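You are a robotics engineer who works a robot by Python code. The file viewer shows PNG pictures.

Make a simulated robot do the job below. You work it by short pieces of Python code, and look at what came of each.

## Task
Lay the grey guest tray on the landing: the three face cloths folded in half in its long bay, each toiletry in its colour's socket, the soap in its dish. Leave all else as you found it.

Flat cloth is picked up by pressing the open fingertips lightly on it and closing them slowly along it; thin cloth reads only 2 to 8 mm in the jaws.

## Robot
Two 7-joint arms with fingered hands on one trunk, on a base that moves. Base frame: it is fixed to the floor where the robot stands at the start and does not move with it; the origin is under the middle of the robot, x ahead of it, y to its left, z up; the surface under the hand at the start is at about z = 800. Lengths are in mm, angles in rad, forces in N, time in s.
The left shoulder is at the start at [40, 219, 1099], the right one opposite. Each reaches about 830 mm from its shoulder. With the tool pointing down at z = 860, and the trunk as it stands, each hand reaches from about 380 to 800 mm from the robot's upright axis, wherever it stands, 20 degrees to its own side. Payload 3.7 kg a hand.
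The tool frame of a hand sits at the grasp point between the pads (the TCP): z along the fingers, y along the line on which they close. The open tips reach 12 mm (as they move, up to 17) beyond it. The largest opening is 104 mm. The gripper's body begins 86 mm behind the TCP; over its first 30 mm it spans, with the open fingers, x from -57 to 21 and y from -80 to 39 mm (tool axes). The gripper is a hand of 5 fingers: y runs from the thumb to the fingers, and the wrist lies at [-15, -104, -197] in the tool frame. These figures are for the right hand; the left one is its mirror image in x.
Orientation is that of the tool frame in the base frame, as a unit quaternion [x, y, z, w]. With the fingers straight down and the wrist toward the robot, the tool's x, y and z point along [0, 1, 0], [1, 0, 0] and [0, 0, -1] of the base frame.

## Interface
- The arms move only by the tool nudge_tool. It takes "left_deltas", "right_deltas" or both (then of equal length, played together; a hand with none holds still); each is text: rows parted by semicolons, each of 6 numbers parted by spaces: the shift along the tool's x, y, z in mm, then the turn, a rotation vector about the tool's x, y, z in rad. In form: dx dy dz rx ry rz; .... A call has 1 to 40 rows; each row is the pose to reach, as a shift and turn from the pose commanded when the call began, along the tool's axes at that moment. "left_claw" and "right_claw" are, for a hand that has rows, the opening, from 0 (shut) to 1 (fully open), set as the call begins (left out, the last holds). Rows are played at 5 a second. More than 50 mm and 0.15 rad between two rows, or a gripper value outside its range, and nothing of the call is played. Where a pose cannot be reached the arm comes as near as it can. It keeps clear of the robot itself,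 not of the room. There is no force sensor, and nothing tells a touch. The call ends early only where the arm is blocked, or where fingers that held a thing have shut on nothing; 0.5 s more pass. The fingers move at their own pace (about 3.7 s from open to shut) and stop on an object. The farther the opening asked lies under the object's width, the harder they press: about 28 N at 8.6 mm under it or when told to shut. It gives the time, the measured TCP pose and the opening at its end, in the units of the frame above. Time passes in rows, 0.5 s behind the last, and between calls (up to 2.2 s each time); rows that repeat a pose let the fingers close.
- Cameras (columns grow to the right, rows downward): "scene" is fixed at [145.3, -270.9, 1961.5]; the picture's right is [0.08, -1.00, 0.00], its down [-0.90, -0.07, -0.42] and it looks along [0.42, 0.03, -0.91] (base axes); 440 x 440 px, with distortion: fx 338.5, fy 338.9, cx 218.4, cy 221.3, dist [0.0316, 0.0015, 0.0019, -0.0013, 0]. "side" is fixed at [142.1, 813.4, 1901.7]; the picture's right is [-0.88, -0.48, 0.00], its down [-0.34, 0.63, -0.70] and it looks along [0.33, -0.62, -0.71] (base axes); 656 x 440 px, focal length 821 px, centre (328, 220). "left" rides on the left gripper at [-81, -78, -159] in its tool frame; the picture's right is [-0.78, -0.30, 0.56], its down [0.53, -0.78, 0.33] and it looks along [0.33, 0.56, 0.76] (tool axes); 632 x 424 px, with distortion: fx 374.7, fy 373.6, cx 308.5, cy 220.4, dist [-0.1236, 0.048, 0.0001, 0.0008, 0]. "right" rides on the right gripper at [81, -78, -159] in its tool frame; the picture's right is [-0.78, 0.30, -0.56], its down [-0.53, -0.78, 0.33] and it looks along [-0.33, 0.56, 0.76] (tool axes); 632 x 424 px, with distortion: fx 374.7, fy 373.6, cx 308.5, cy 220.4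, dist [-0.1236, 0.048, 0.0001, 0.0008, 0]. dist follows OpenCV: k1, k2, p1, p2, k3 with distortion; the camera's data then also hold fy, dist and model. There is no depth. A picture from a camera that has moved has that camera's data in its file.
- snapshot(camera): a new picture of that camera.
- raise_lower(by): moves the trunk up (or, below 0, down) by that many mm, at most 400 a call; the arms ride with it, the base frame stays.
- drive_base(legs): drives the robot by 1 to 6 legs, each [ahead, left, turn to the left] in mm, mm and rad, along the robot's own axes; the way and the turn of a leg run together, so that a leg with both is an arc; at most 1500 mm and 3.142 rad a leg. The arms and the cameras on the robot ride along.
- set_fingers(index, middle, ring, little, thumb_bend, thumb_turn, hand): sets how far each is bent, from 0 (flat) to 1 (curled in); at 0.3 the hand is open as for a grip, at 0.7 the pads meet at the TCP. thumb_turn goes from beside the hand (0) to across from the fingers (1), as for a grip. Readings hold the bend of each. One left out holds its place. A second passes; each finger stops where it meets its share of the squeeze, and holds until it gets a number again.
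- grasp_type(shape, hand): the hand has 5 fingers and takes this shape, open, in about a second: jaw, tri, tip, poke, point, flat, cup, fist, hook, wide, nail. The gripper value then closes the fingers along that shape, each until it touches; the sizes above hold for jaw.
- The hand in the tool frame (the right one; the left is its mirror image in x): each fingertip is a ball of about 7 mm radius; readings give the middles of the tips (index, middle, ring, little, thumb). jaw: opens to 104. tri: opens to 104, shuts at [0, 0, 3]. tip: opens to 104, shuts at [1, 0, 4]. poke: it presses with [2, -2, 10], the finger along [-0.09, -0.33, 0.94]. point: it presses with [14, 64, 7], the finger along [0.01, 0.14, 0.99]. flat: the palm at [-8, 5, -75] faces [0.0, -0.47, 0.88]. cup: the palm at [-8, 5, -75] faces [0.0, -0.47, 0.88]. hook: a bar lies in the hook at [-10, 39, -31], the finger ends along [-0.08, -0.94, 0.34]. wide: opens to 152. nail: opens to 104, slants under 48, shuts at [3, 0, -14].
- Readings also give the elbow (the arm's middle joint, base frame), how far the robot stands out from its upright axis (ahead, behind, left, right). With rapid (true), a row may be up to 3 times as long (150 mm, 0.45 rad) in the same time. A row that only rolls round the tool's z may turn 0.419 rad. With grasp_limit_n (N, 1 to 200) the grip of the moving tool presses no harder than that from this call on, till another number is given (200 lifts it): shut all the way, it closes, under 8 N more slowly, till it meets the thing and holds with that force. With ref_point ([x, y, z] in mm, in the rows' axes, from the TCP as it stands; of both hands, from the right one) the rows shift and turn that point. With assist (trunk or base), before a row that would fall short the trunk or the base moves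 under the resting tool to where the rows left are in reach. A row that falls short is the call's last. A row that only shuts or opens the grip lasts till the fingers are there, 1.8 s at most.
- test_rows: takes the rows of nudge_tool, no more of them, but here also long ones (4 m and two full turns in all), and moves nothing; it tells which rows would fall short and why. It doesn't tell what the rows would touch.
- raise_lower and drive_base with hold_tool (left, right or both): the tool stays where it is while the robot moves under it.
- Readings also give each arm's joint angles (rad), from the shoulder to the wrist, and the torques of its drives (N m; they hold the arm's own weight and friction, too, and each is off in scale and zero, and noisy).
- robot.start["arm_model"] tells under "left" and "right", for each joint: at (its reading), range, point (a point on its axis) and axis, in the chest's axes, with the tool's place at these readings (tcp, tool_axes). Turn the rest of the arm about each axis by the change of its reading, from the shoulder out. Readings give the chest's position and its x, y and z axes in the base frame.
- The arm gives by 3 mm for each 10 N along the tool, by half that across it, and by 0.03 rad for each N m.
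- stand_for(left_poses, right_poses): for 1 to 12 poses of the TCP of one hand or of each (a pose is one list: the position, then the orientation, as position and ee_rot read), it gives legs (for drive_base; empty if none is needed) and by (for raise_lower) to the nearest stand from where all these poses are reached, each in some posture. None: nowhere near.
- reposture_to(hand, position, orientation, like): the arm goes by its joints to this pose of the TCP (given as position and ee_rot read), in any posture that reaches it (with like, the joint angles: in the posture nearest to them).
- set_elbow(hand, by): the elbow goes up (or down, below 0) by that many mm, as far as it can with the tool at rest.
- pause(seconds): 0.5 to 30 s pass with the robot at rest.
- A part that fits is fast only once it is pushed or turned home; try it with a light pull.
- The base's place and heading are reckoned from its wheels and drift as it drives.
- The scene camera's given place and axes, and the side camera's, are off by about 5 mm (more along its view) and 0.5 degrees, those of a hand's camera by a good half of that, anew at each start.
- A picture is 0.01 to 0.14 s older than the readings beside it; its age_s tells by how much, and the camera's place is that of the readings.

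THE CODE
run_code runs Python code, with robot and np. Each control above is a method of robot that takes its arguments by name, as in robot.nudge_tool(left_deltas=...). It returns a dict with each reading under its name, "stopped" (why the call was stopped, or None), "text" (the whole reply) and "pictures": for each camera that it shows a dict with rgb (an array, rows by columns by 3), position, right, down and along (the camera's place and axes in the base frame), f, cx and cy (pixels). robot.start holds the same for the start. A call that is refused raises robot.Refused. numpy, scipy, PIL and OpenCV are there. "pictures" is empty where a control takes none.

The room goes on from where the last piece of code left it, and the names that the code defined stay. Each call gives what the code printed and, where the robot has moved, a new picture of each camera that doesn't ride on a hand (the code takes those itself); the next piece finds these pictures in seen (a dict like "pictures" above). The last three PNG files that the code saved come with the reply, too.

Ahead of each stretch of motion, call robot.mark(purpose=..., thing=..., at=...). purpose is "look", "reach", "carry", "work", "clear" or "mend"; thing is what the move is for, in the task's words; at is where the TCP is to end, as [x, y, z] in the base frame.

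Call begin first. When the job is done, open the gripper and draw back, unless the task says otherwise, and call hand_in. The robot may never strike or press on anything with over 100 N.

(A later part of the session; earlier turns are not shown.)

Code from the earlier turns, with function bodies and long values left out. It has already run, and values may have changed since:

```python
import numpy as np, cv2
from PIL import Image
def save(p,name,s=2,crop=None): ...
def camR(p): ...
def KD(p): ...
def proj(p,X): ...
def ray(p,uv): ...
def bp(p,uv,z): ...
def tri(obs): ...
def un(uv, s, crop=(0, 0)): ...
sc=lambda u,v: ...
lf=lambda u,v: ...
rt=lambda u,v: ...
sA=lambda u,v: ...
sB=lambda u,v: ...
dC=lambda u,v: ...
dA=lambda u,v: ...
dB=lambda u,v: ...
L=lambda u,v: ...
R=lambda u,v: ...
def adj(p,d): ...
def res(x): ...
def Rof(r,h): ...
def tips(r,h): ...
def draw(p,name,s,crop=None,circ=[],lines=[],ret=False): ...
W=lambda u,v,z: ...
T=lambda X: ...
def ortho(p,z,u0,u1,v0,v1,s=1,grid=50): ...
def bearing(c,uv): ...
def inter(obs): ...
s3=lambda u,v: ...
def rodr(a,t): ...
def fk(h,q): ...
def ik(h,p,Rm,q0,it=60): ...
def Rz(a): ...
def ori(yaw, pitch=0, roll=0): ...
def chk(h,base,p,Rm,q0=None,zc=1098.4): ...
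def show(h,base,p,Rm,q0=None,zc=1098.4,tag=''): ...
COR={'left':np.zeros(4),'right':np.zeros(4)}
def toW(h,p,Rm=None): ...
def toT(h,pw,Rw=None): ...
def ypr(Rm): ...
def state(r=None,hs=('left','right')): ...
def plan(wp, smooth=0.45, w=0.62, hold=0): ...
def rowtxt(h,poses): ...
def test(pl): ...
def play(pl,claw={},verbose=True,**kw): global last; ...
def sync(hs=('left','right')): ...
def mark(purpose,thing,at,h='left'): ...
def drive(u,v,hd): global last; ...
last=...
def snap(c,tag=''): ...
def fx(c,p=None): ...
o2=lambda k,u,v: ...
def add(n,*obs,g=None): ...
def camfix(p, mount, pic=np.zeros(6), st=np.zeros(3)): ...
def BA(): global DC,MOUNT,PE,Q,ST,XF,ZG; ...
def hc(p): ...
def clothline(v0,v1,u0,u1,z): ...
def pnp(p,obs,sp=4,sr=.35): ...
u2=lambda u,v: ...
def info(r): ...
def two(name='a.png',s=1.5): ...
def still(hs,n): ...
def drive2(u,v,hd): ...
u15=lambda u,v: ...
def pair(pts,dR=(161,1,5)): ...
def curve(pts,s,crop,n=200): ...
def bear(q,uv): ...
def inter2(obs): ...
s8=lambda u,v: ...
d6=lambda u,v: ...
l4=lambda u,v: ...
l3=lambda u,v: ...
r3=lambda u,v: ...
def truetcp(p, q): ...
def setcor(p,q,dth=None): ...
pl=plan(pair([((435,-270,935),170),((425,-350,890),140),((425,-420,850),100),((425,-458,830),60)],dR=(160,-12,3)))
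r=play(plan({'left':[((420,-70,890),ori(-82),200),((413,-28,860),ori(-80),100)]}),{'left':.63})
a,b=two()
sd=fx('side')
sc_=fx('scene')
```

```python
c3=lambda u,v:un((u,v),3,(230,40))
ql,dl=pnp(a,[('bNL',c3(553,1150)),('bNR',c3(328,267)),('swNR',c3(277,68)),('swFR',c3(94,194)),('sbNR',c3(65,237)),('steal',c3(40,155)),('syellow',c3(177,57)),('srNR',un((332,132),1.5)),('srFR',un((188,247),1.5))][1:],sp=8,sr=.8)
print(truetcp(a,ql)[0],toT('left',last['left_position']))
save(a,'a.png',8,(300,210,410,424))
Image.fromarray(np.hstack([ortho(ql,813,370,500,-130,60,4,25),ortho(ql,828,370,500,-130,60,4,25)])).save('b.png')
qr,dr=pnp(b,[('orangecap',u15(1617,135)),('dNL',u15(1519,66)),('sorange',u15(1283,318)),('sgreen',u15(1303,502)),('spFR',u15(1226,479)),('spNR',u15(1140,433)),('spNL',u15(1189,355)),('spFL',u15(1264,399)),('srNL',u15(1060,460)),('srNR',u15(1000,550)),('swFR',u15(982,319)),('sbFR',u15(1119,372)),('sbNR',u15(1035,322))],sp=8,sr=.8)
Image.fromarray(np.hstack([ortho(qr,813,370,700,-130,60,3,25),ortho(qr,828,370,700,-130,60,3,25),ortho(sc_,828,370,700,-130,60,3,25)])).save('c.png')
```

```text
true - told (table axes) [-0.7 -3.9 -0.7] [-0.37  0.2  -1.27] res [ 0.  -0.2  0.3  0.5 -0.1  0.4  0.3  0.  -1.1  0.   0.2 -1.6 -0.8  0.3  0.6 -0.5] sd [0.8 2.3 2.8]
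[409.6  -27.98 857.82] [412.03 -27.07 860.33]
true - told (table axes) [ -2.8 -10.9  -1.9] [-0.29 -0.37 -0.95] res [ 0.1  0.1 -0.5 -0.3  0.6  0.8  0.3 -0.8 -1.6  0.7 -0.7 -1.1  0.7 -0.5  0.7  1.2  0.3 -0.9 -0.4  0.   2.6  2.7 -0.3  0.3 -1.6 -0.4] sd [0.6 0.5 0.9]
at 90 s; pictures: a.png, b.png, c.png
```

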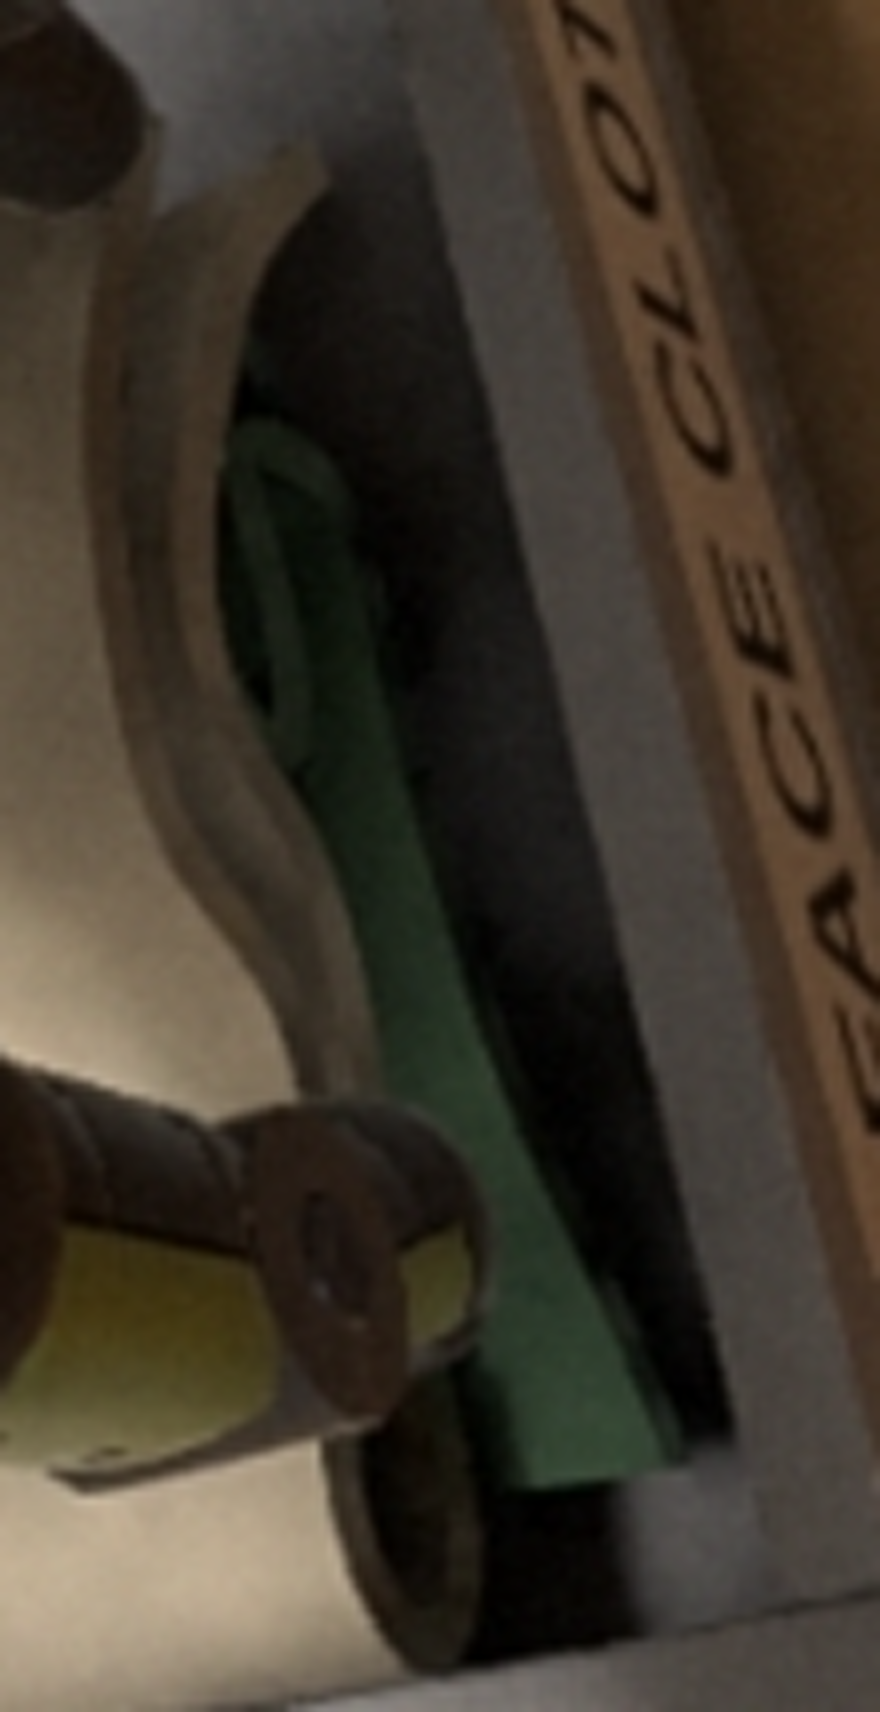

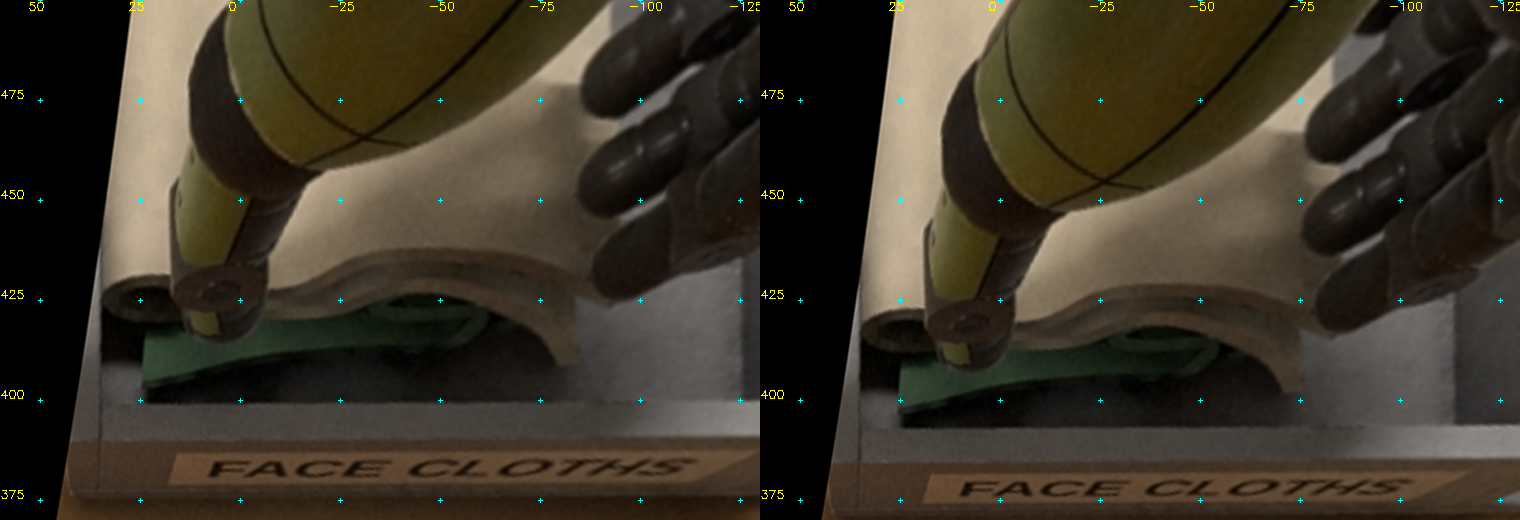

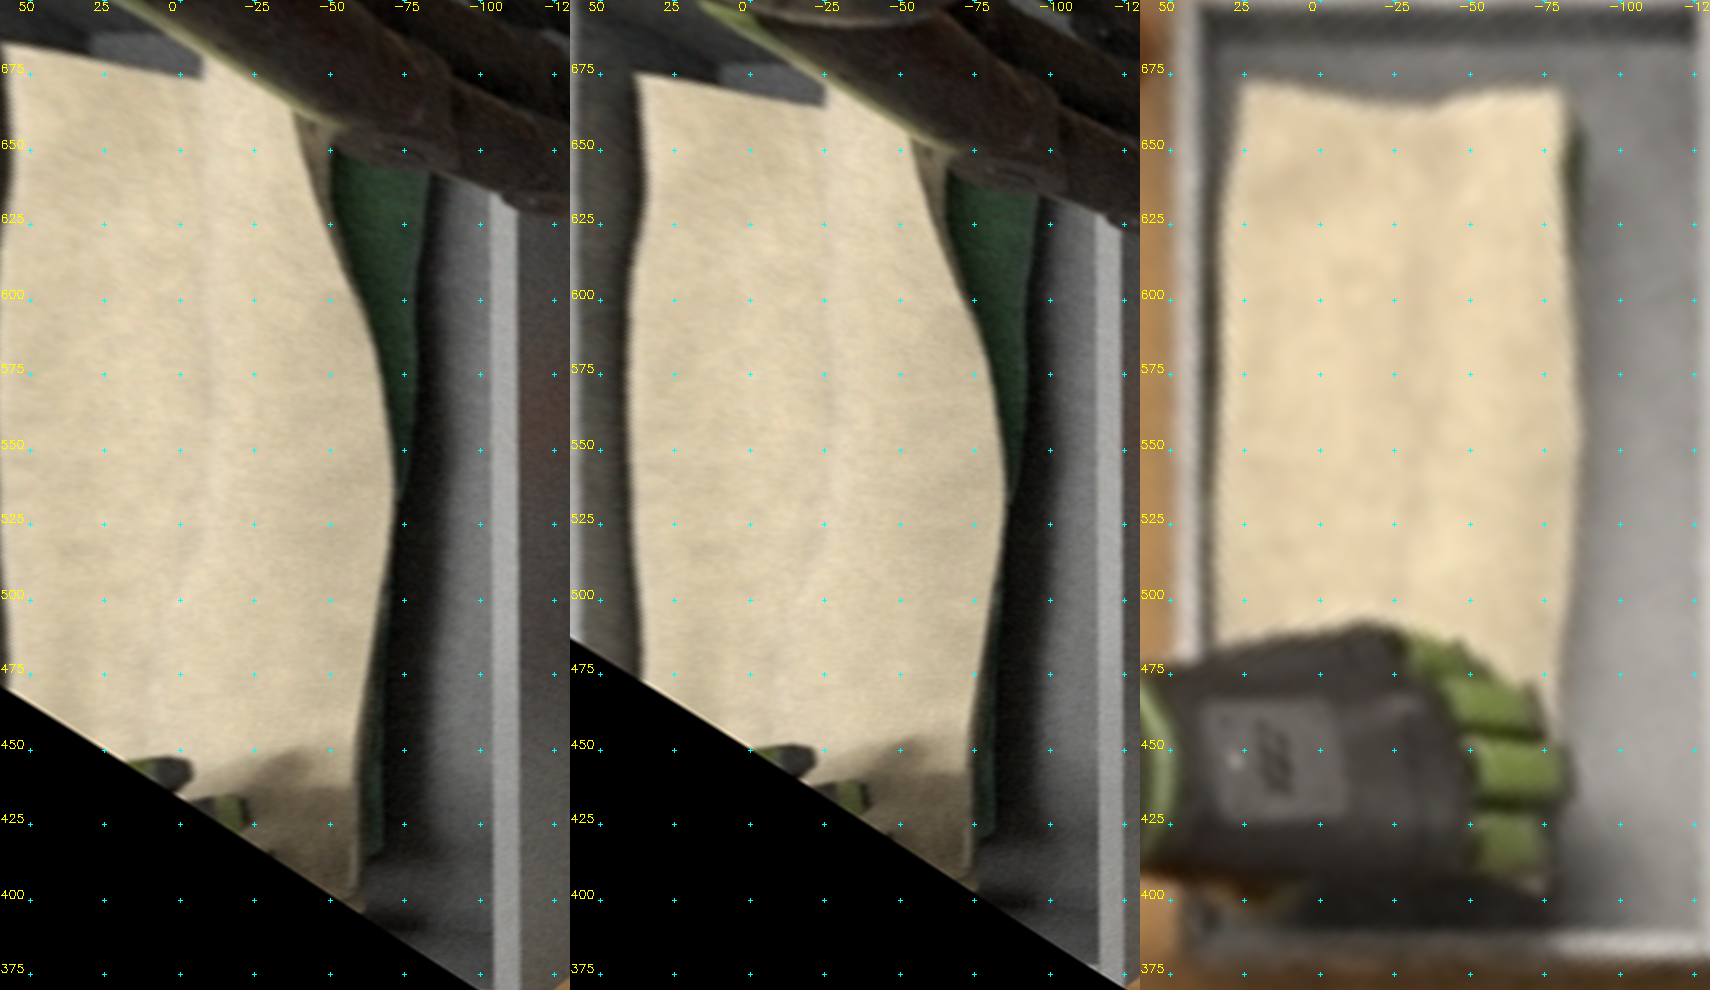

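```python
def thumbpose(th,gap,pitch,yaw=-80):
    Rm=ori(yaw,pitch); return np.array(th,float)-Rm@np.array([0,-(7.8+gap/2),2.7]),Rm
TH0=np.array([413,11,818.])
p1,R1=thumbpose(TH0+[-2,-1,18],53,12); p2,R2=thumbpose(TH0,53,12); print(p1,p2)
mark('mend','green face cloth',p2)
r=play(plan({'left':[(p1,R1,50),(p2,R2,25)]}),{'left':.51});info(r)
a,b=two()
save(a,'b.png',4,(230,180,460,424))
```

```text
[416.73 -22.49 845.77] [418.73 -21.49 827.77]
left at [417.7 -20.8 830.6] ypr [-79.9  12.2   0.3] meas-cmd [-1.   0.7  2.9] [0.1 0.2 0.3] gap 53.0 q [ 1.15  1.46 -1.5   2.28  1.97 -0.67 -0.92] elbow [ 197.  324. 1072.]
base [ 112.6 -209.8] 0.29 chest z 1092.6 t 92.5 stopped None
left [[-5.9, 34.9, 3.5], [11.4, 33.5, 3.9], [27.9, 34.8, 0.0], [41.5, 34.8, -12.3], [-0.2, -34.3, 3.8]] [0.5, 0.49, 0.49, 0.5, 0.5, 1.0] [4.06, 3.9, 4.15, 0.16, -0.19, 0.11, -0.05]
right [[6.5, 22.5, 5.0], [-11.7, 22.7, 4.5], [-28.2, 23.3, 0.1], [-43.1, 24.9, -12.6], [-0.1, -24.0, 3.0]] [0.58, 0.58, 0.58, 0.58, 0.58, 1.0] [15.13, 1.28, 6.33, 0.34, 0.61, 0.48, -0.26]
at 92 s; pictures: scene, side, a.png, b.png
```

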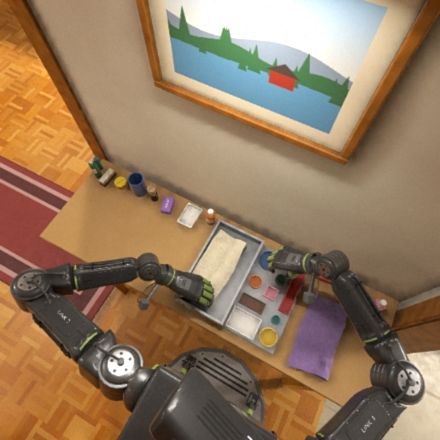

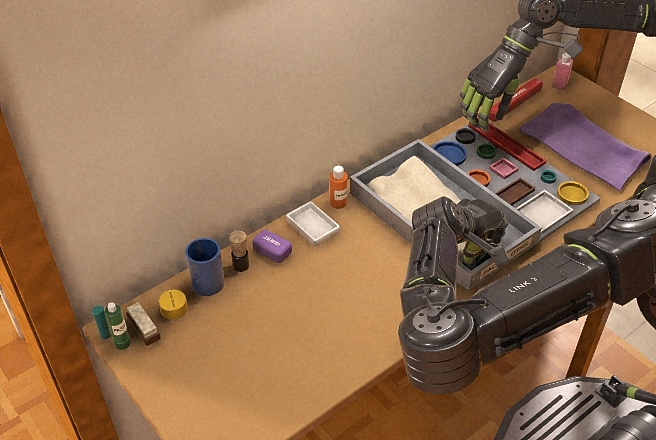

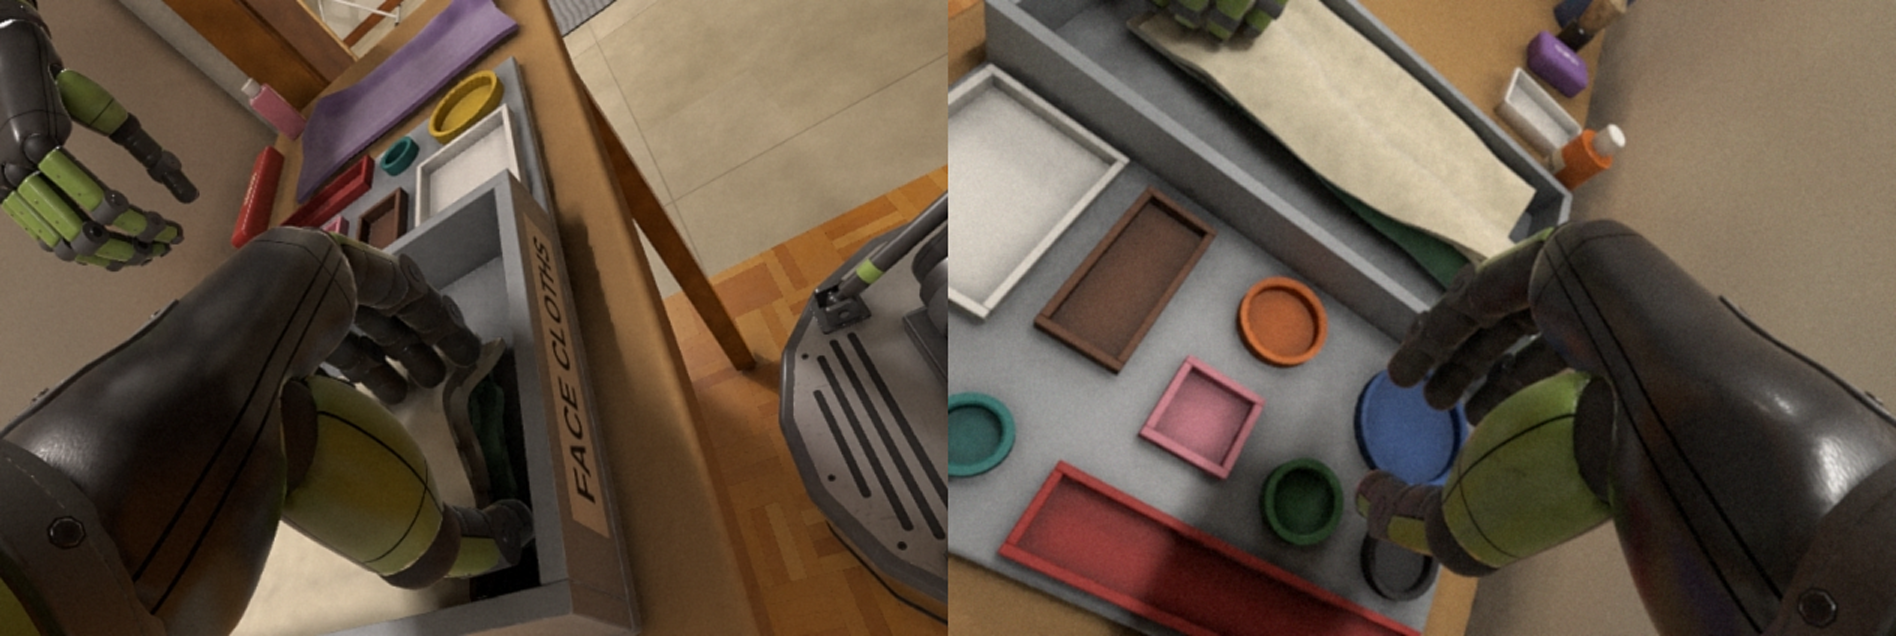

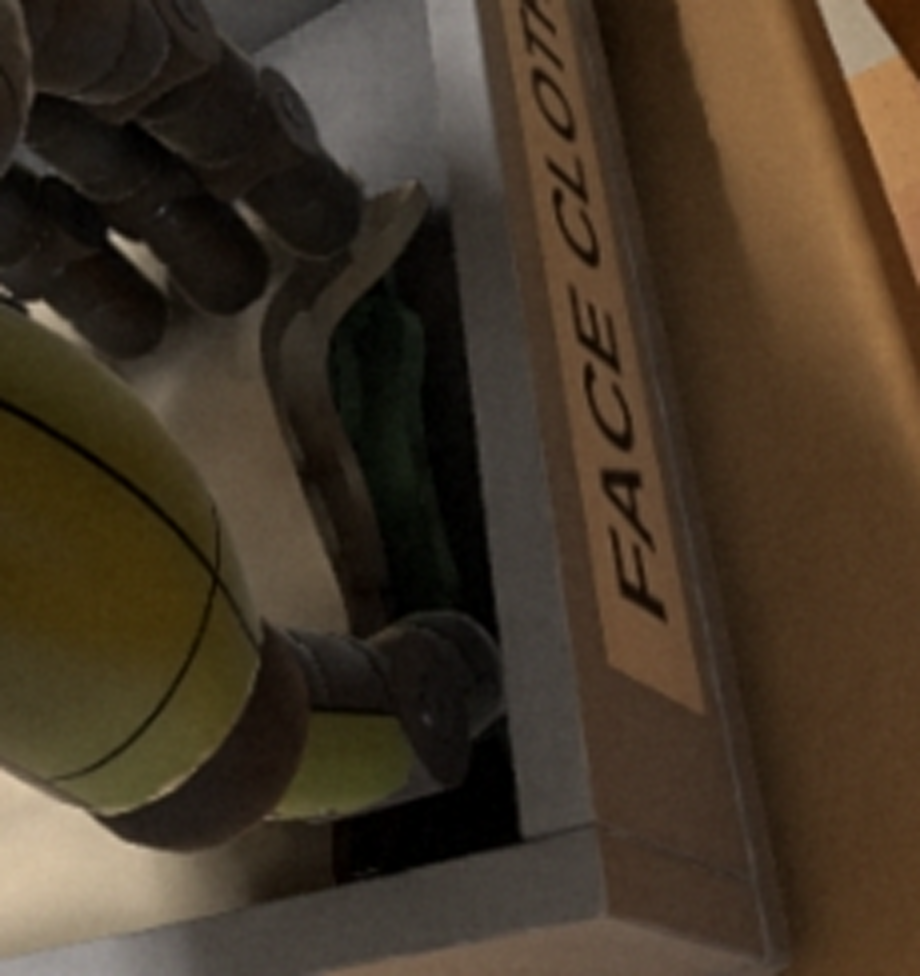

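```python
mark('mend','green face cloth',(423,-47,824))
gs=[54,58,63.5,69,74.5,80,85.5,91,96.5,101,103.5]
pl={'left':[toW('left',*thumbpose(TH0,g,12-7*(g-53)/51)) for g in gs]}
r=play(pl,{'left':1});info(r)
a,b=two()
save(a,'b.png',4,(230,130,460,424));sd=fx('side');sc_=fx('scene');save(sc_,'c.png',7,(160,200,300,350))
```

```text
left at [422.4 -46.3 827. ] ypr [-80.    5.6   0.2] meas-cmd [-0.9  0.9  1.1] [-0.   0.6  0.2] gap 97.8 q [ 1.21  1.32 -1.5   2.32  1.68 -0.75 -0.56] elbow [ 239.  313. 1060.]
base [ 112.6 -209.8] 0.29 chest z 1092.4 t 95.1 stopped None
left [[-5.9, 58.2, 2.6], [11.5, 58.9, 4.2], [26.5, 59.6, -0.2], [43.8, 53.6, -18.3], [-2.8, -60.3, 0.5]] [0.3, 0.3, 0.3, 0.33, 0.34, 1.0] [6.38, 3.18, 5.99, 0.81, 0.36, 0.84, -0.02]
right [[6.5, 22.5, 5.0], [-11.7, 22.7, 4.5], [-28.2, 23.3, 0.1], [-43.1, 24.9, -12.6], [-0.1, -24.0, 3.0]] [0.58, 0.58, 0.58, 0.58, 0.58, 1.0] [15.17, 1.28, 6.2, 0.23, 0.68, 0.57, -0.23]
at 96 s; pictures: scene, side, a.png, b.png, c.png
```

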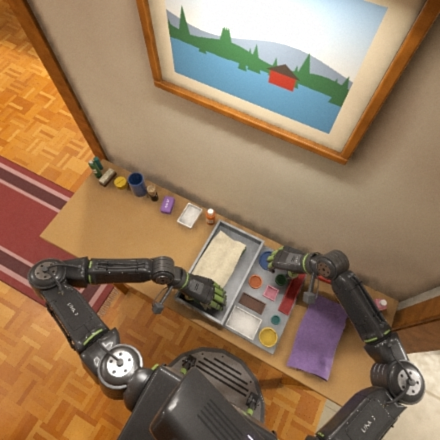

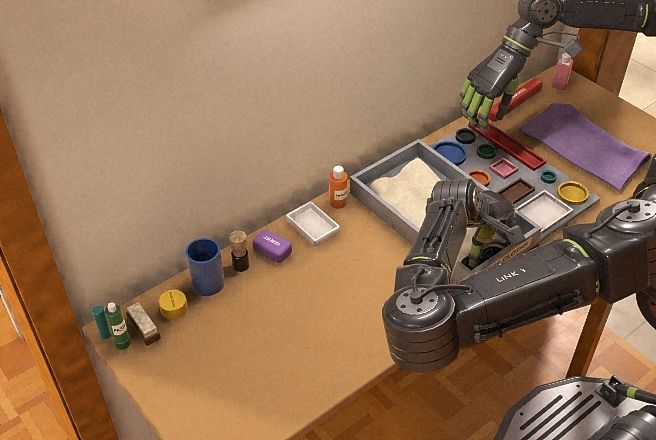

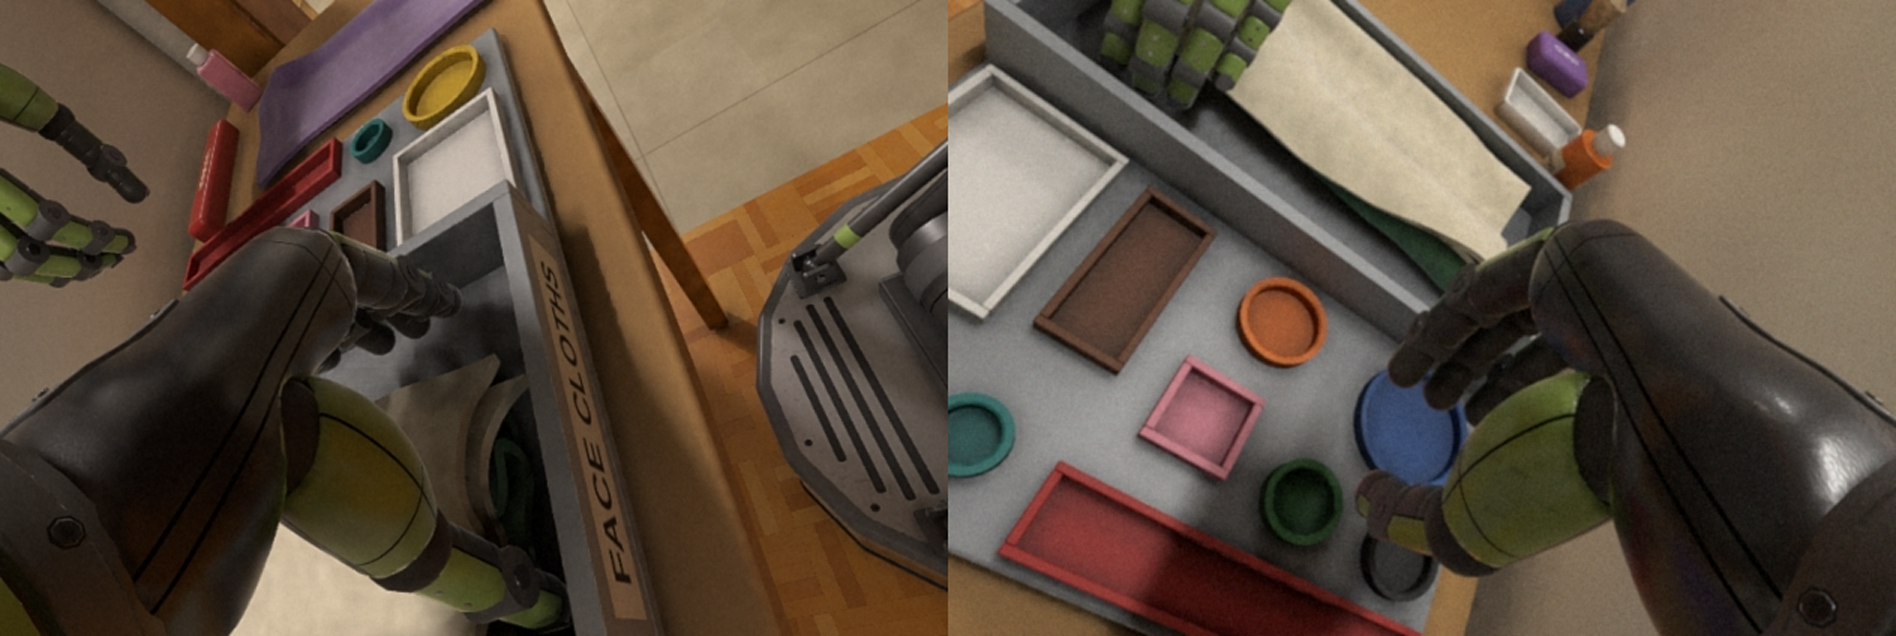

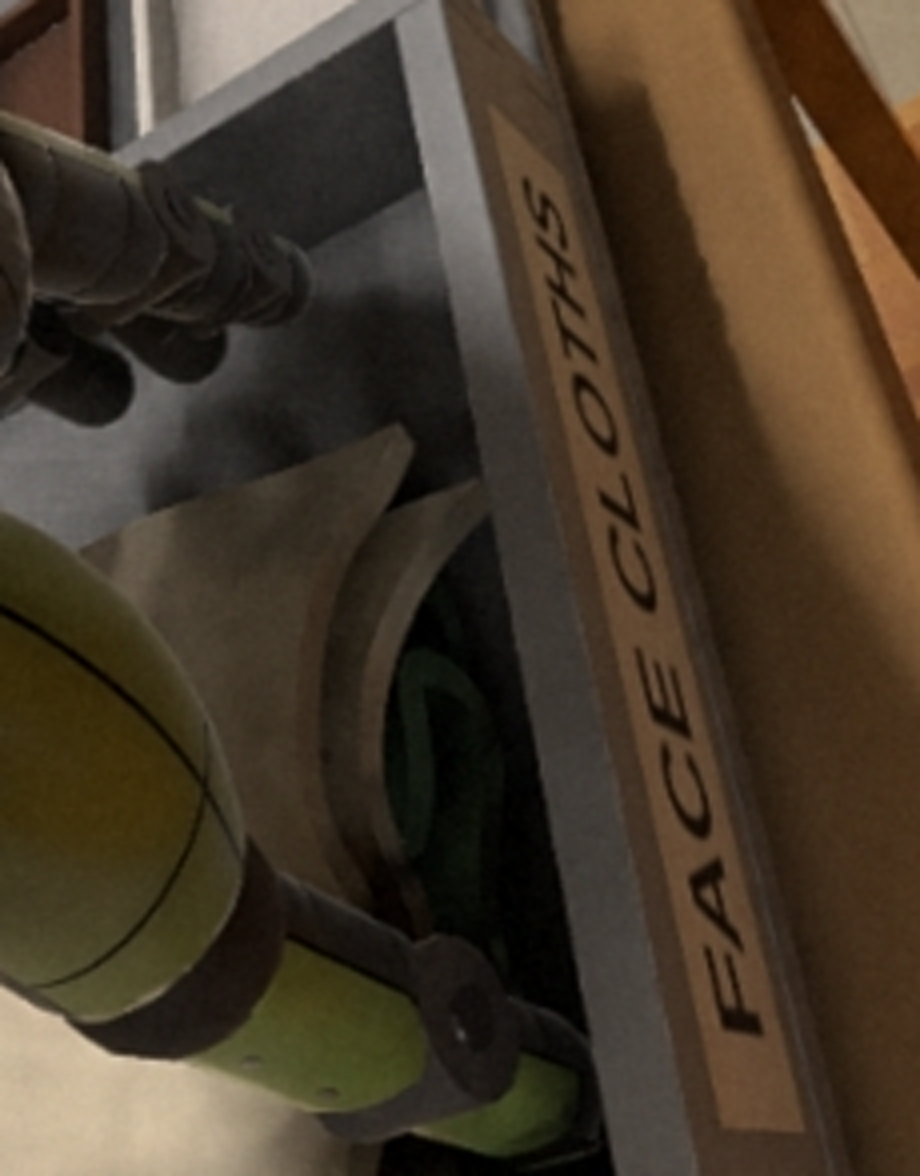

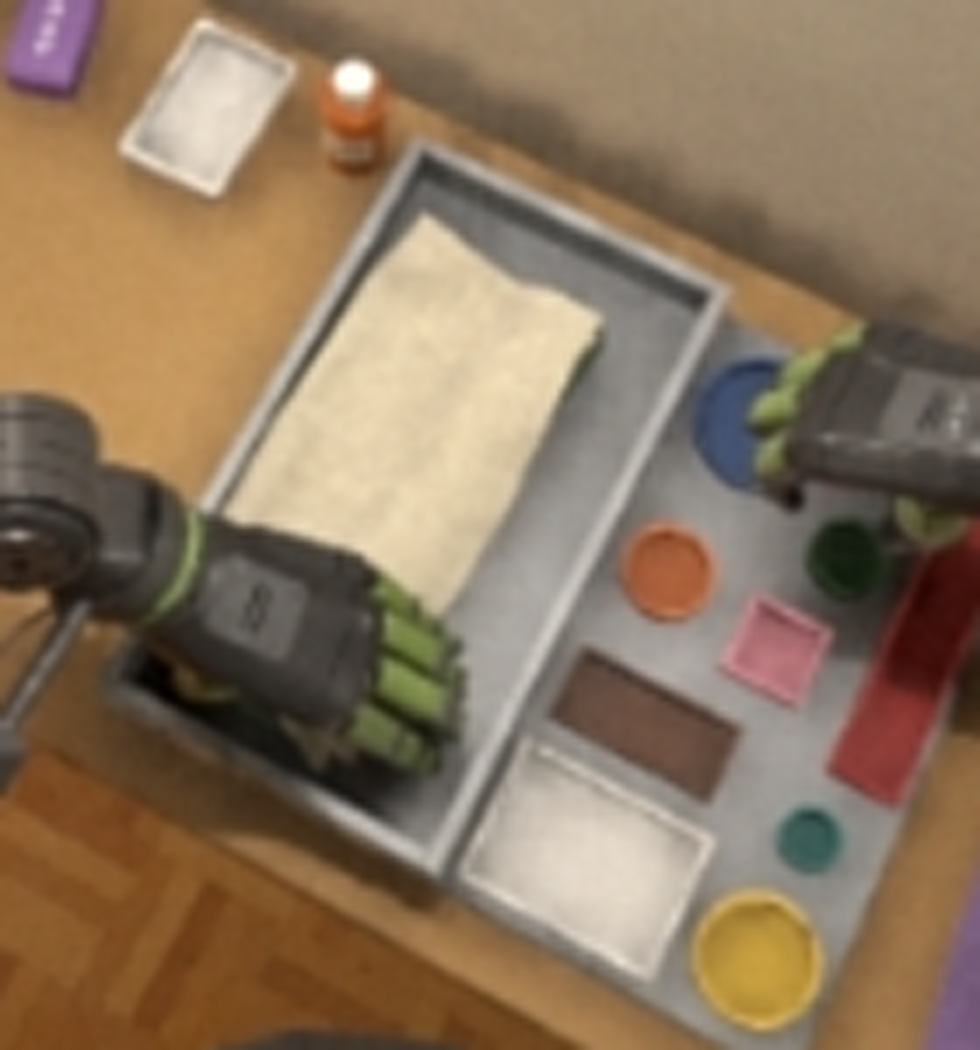

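```python
COR['right'][2]=3.5
mark('mend','cream face cloth',(462,-18,830))
r=play(plan({'left':[((425,-46,858),None,70)],'right':[((612,-130,890),None,200)]}),verbose=False)
r=play(plan({'left':[((462,-18,858),ori(-90),35),((462,-18,829),None,30)],'right':[((612,-20,870),ori(90),140),((612,-20,829),None,40)]},w=.3),{'left':.23,'right':.23});info(r)
a,b=two()
```

```text
left at [461.3 -18.7 834.3] ypr [-89.7   0.9   0.5] meas-cmd [-0.7 -0.7  5.3] [0.3 0.9 0.5] gap 25.2 q [ 1.29  1.22 -1.48  2.1   1.87 -0.98 -0.84] elbow [ 269.  303. 1060.]
right at [611.8 -18.7 832.4] ypr [90.6  0.1 -0.5] meas-cmd [-0.2  1.3  3.4] [ 0.6  0.1 -0.5] gap 23.1 q [ 1.41 -0.17 -1.49  0.85  1.77 -1.01 -0.7 ] elbow [ 456. -353. 1045.]
base [ 112.6 -209.8] 0.29 chest z 1092.6 t 102.0 stopped None
left [[-6.7, 17.6, 3.2], [10.7, 17.7, 2.7], [28.0, 19.5, -0.3], [43.6, 21.6, -11.8], [0.1, -20.0, 3.1]] [0.62, 0.62, 0.61, 0.61, 0.6, 1.0] [5.38, 2.08, 3.62, -0.87, -0.55, 0.03, -0.08]
right [[5.8, 19.4, 3.6], [-11.4, 18.8, 4.1], [-28.1, 19.0, 0.0], [-42.6, 21.7, -11.8], [-0.5, -20.0, 3.4]] [0.61, 0.61, 0.61, 0.61, 0.61, 1.0] [13.15, 0.12, 2.81, 0.69, 0.23, 0.04, -0.34]
at 102 s; pictures: scene, side, a.png
```

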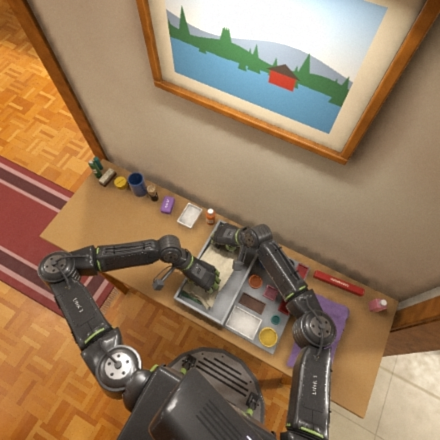

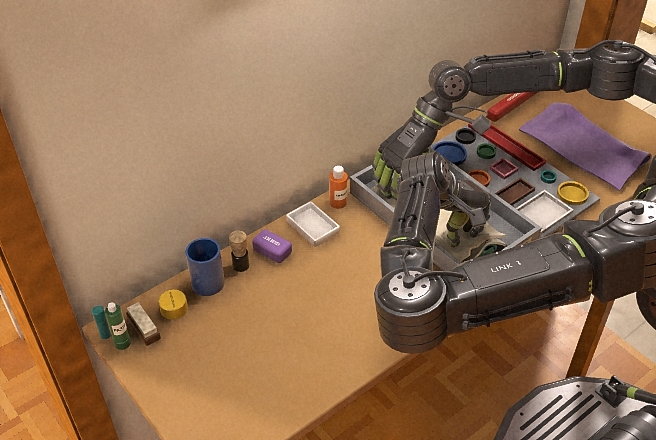

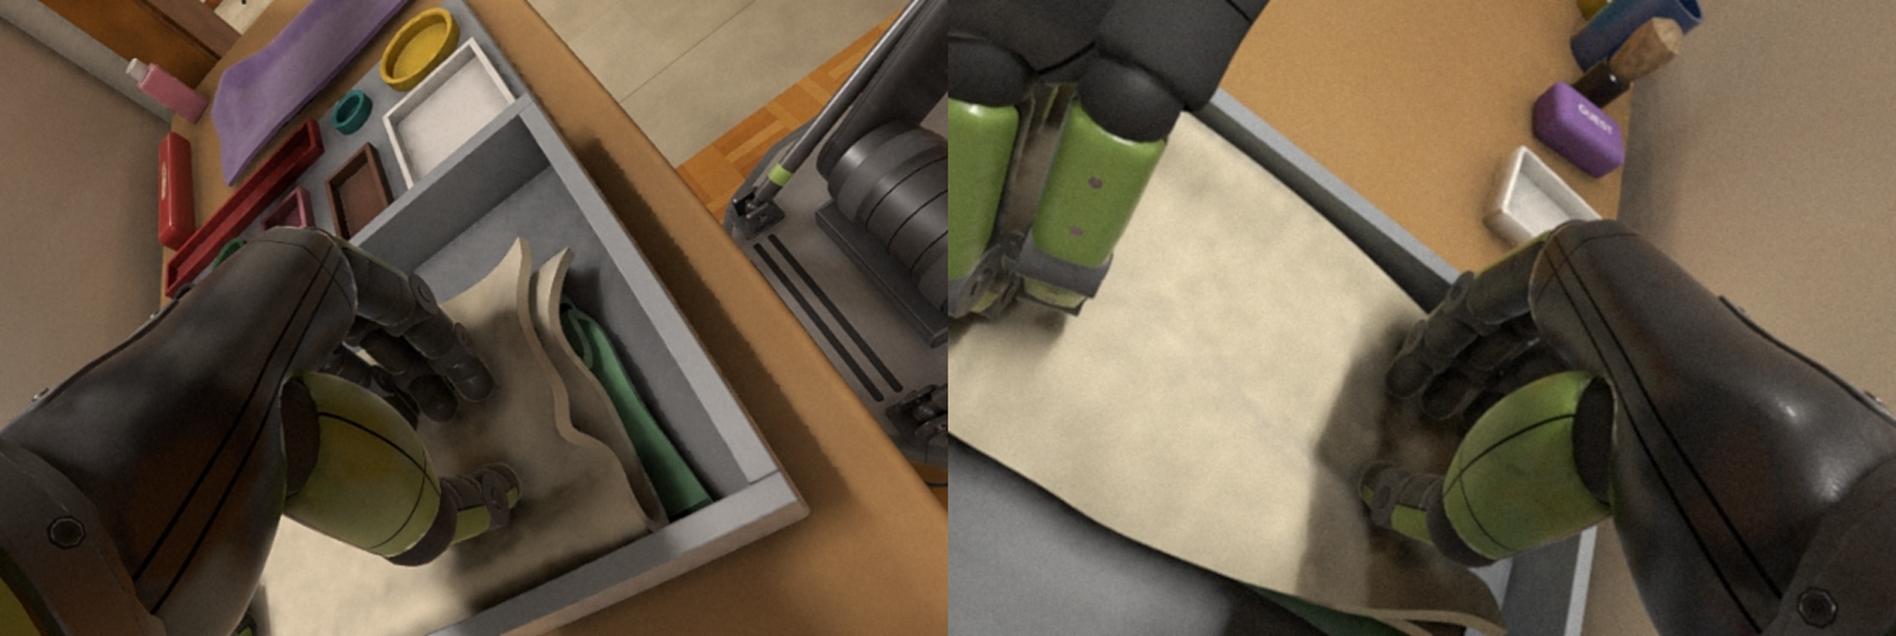

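```python
mark('mend','cream face cloth',(462,-55,831))
r=play(plan({'left':[((462,-20,831),None,20),((462,-55,831),None,40)],'right':[((612,-22,829),None,20),((612,-55,829),None,40)]},smooth=.3));info(r)
a,b=two()
sd=fx('side');sc_=fx('scene');save(sd,'b.png',5,(330,100,590,310));save(sc_,'c.png',7,(160,200,300,350))
```

```text
left at [462.1 -54.2 835.3] ypr [-89.6   0.8   0.6] meas-cmd [0.1 0.8 4.3] [0.4 0.8 0.6] gap 23.1 q [ 1.3   1.13 -1.48  2.13  1.78 -0.96 -0.69] elbow [ 296.  289. 1054.]
right at [611.4 -51.6 832.2] ypr [90.7  0.4 -0.6] meas-cmd [-0.6  3.4  3.2] [ 0.7  0.4 -0.6] gap 25.7 q [ 1.4  -0.05 -1.48  1.    1.75 -1.01 -0.67] elbow [ 462. -391. 1041.]
base [ 112.6 -209.8] 0.29 chest z 1092.6 t 103.9 stopped None
left [[-6.4, 18.9, 3.6], [11.5, 18.3, 4.3], [27.7, 20.2, -0.1], [43.6, 21.6, -11.8], [-0.4, -19.6, 3.4]] [0.61, 0.61, 0.6, 0.61, 0.61, 1.0] [6.4, 0.89, 3.81, 0.81, 0.13, 0.31, 0.02]
right [[5.3, 19.6, 3.9], [-11.4, 18.8, 4.1], [-28.0, 19.1, -0.3], [-42.6, 21.7, -11.8], [-0.5, -20.0, 3.4]] [0.61, 0.61, 0.61, 0.61, 0.6, 1.0] [13.62, 1.74, 2.66, -0.04, 0.09, -0.25, -0.34]
at 104 s; pictures: scene, side, a.png, b.png, c.png
```

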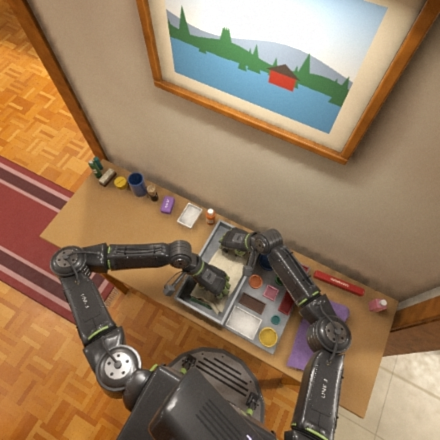

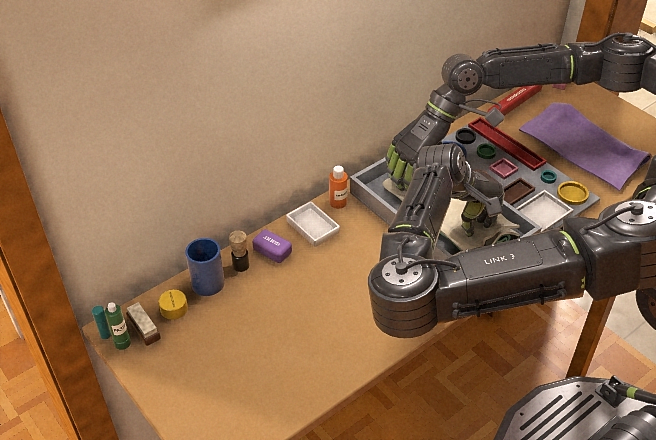

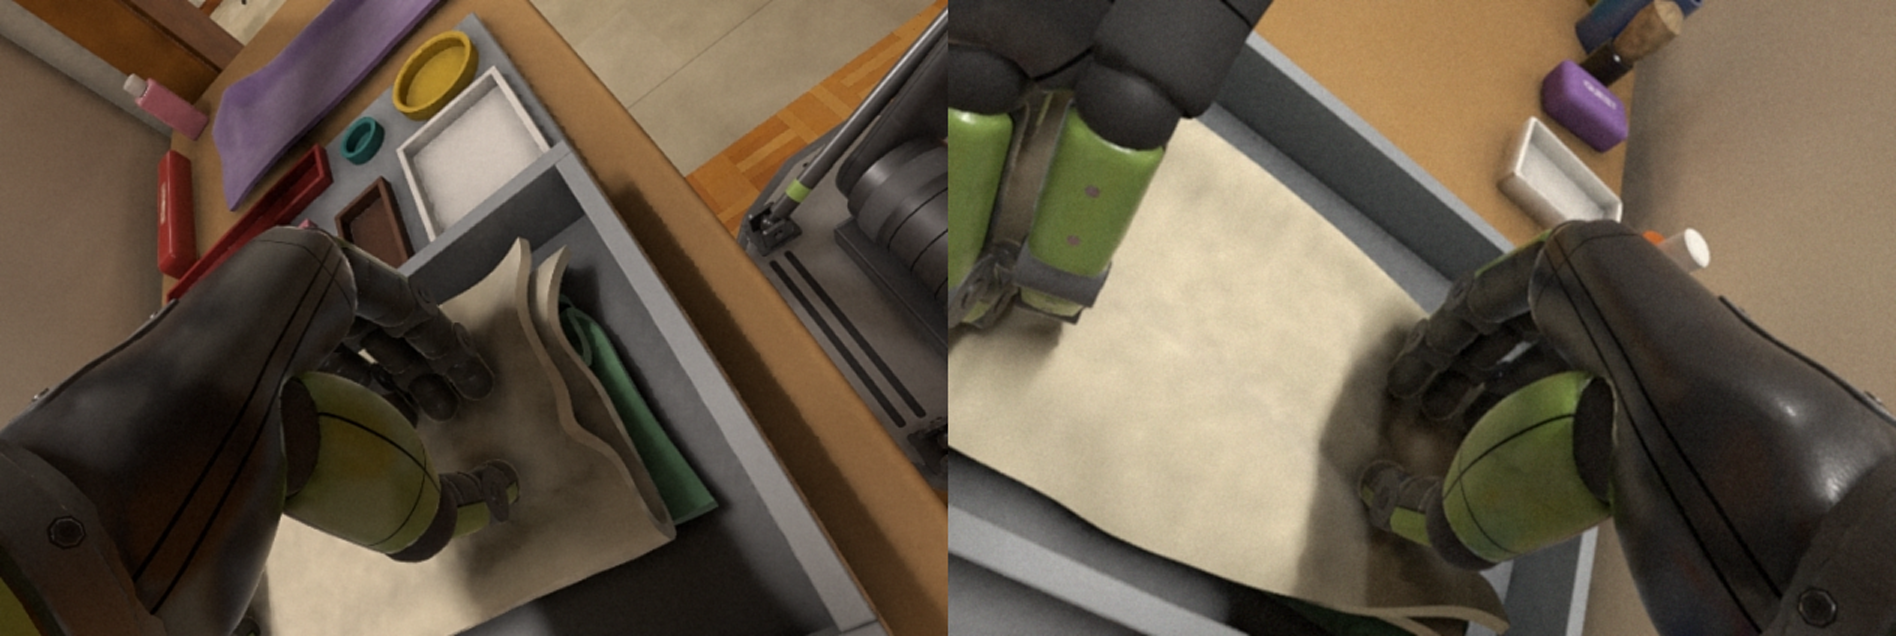

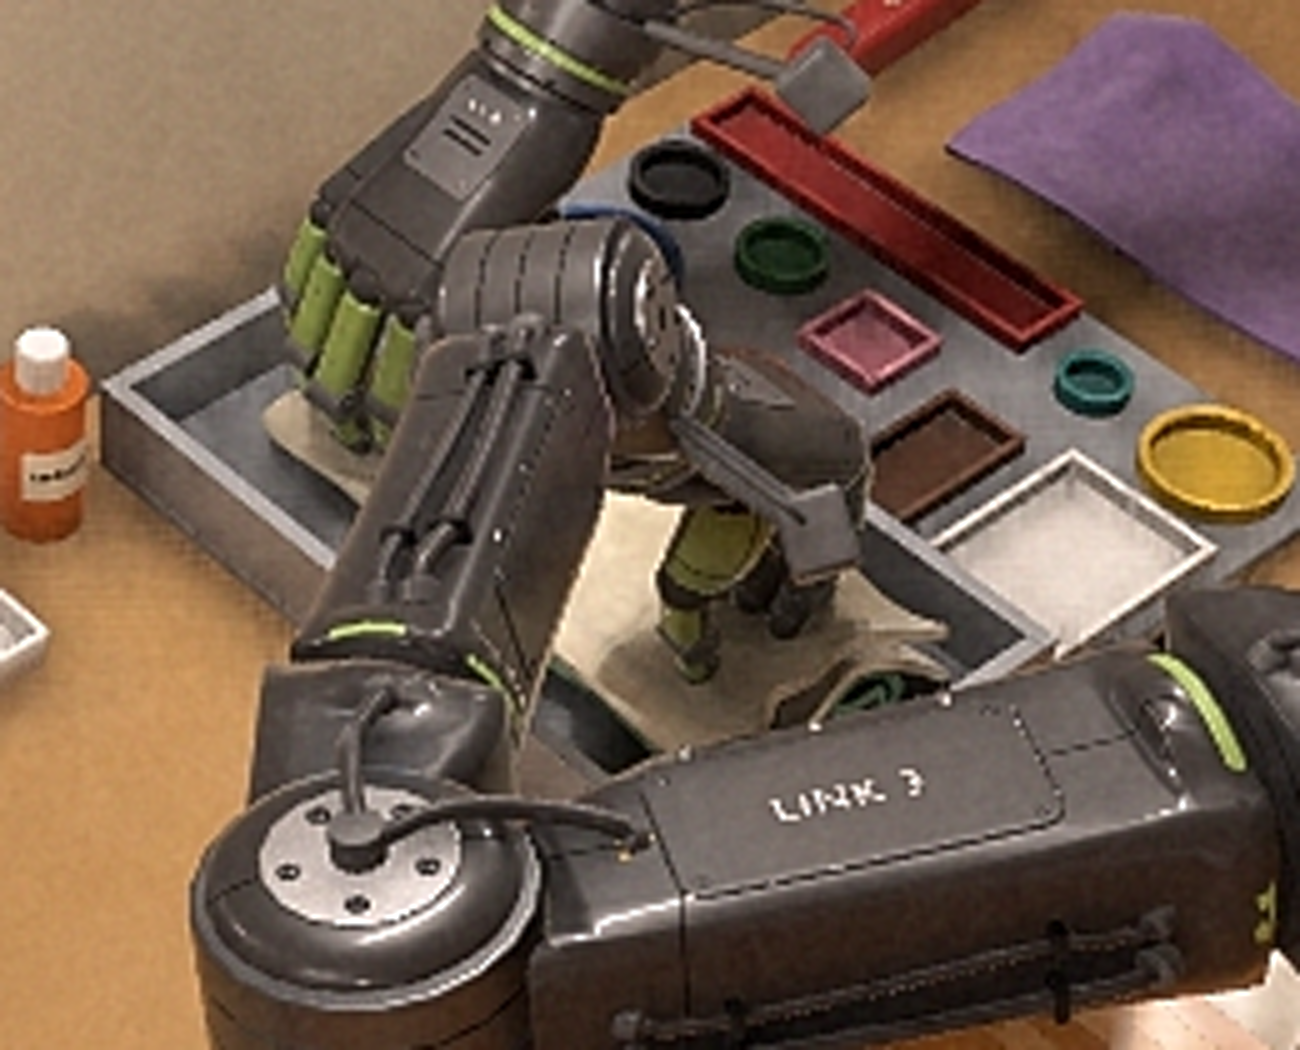

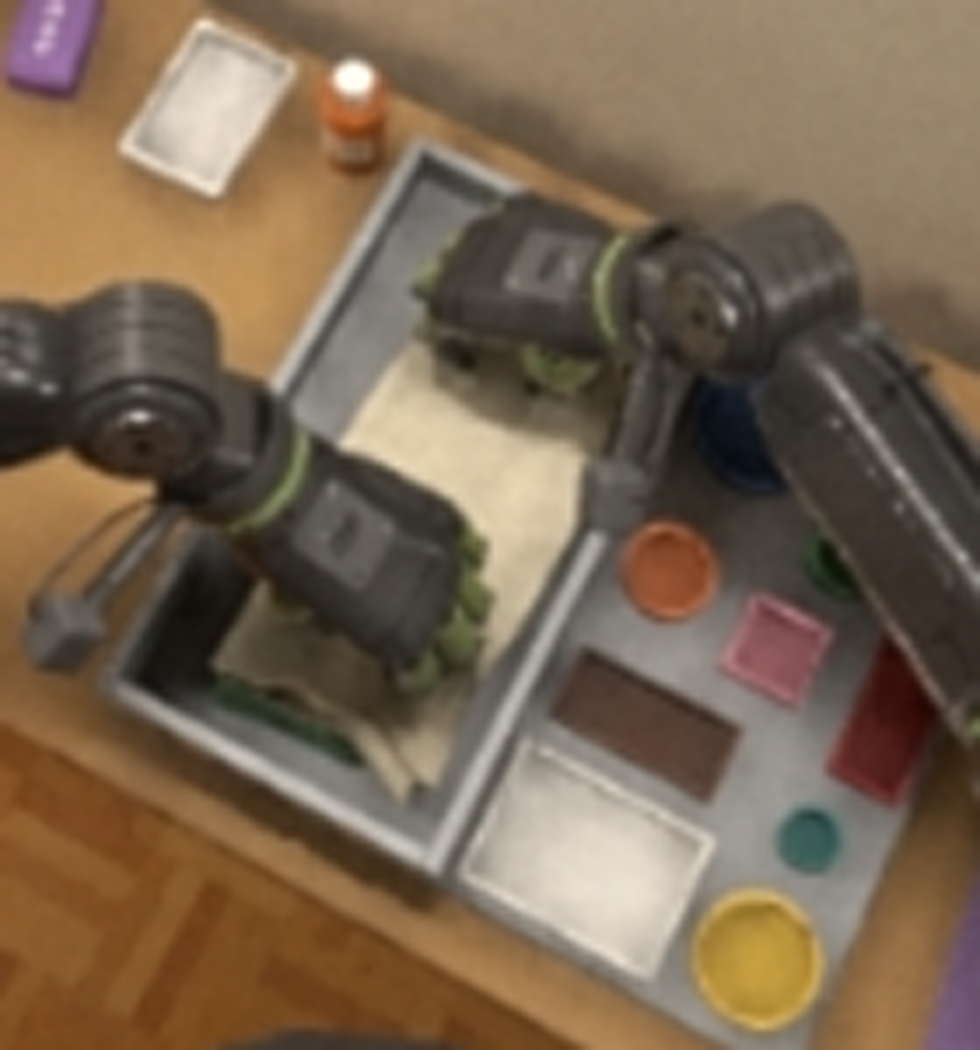

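```python
mark('mend','cream face cloth',(466,-12,850))
r=play(plan({'left':[((462,-55,850),None,40),((466,-13,851),ori(-90,8),70)],'right':[((612,-55,850),None,40),((618,-15,851),ori(90,-8),70)]},smooth=.3),{'left':.27,'right':.27});info(r)
a,b=two()
sd=fx('side');sc_=fx('scene');save(sd,'b.png',5,(330,100,590,310));save(a,'c.png',3,(200,0,560,424))
```

```text
left at [465.5 -12.3 851. ] ypr [-90.    8.3   0.5] meas-cmd [-0.5  0.7  0. ] [0.  0.3 0.5] gap 28.5 q [ 1.26  1.29 -1.44  2.06  2.07 -0.96 -1.02] elbow [ 250.  310. 1063.]
right at [617.8 -14.5 851.6] ypr [90.3 -8.1 -0.4] meas-cmd [-0.2  0.5  0.6] [ 0.3 -0.1 -0.4] gap 27.2 q [ 1.48 -0.31 -1.49  0.64  1.74 -1.16 -0.7 ] elbow [ 445. -308. 1070.]
base [ 112.6 -209.8] 0.29 chest z 1092.9 t 106.1 stopped None
left [[-6.1, 21.2, 4.0], [11.3, 21.0, 4.1], [28.8, 21.2, 1.1], [43.8, 23.1, -12.1], [0.0, -21.9, 3.2]] [0.59, 0.59, 0.59, 0.59, 0.59, 1.0] [7.7, 3.29, 7.1, 0.18, 0.71, 0.33, -0.05]
right [[6.2, 22.7, 4.1], [-11.5, 20.5, 3.5], [-27.8, 21.2, -0.1], [-42.8, 23.2, -12.2], [-0.1, -23.4, 3.4]] [0.58, 0.59, 0.59, 0.6, 0.6, 1.0] [16.47, 0.04, 3.81, -0.17, 0.6, 0.38, -0.31]
at 106 s; pictures: scene, side, a.png, b.png, c.png
```

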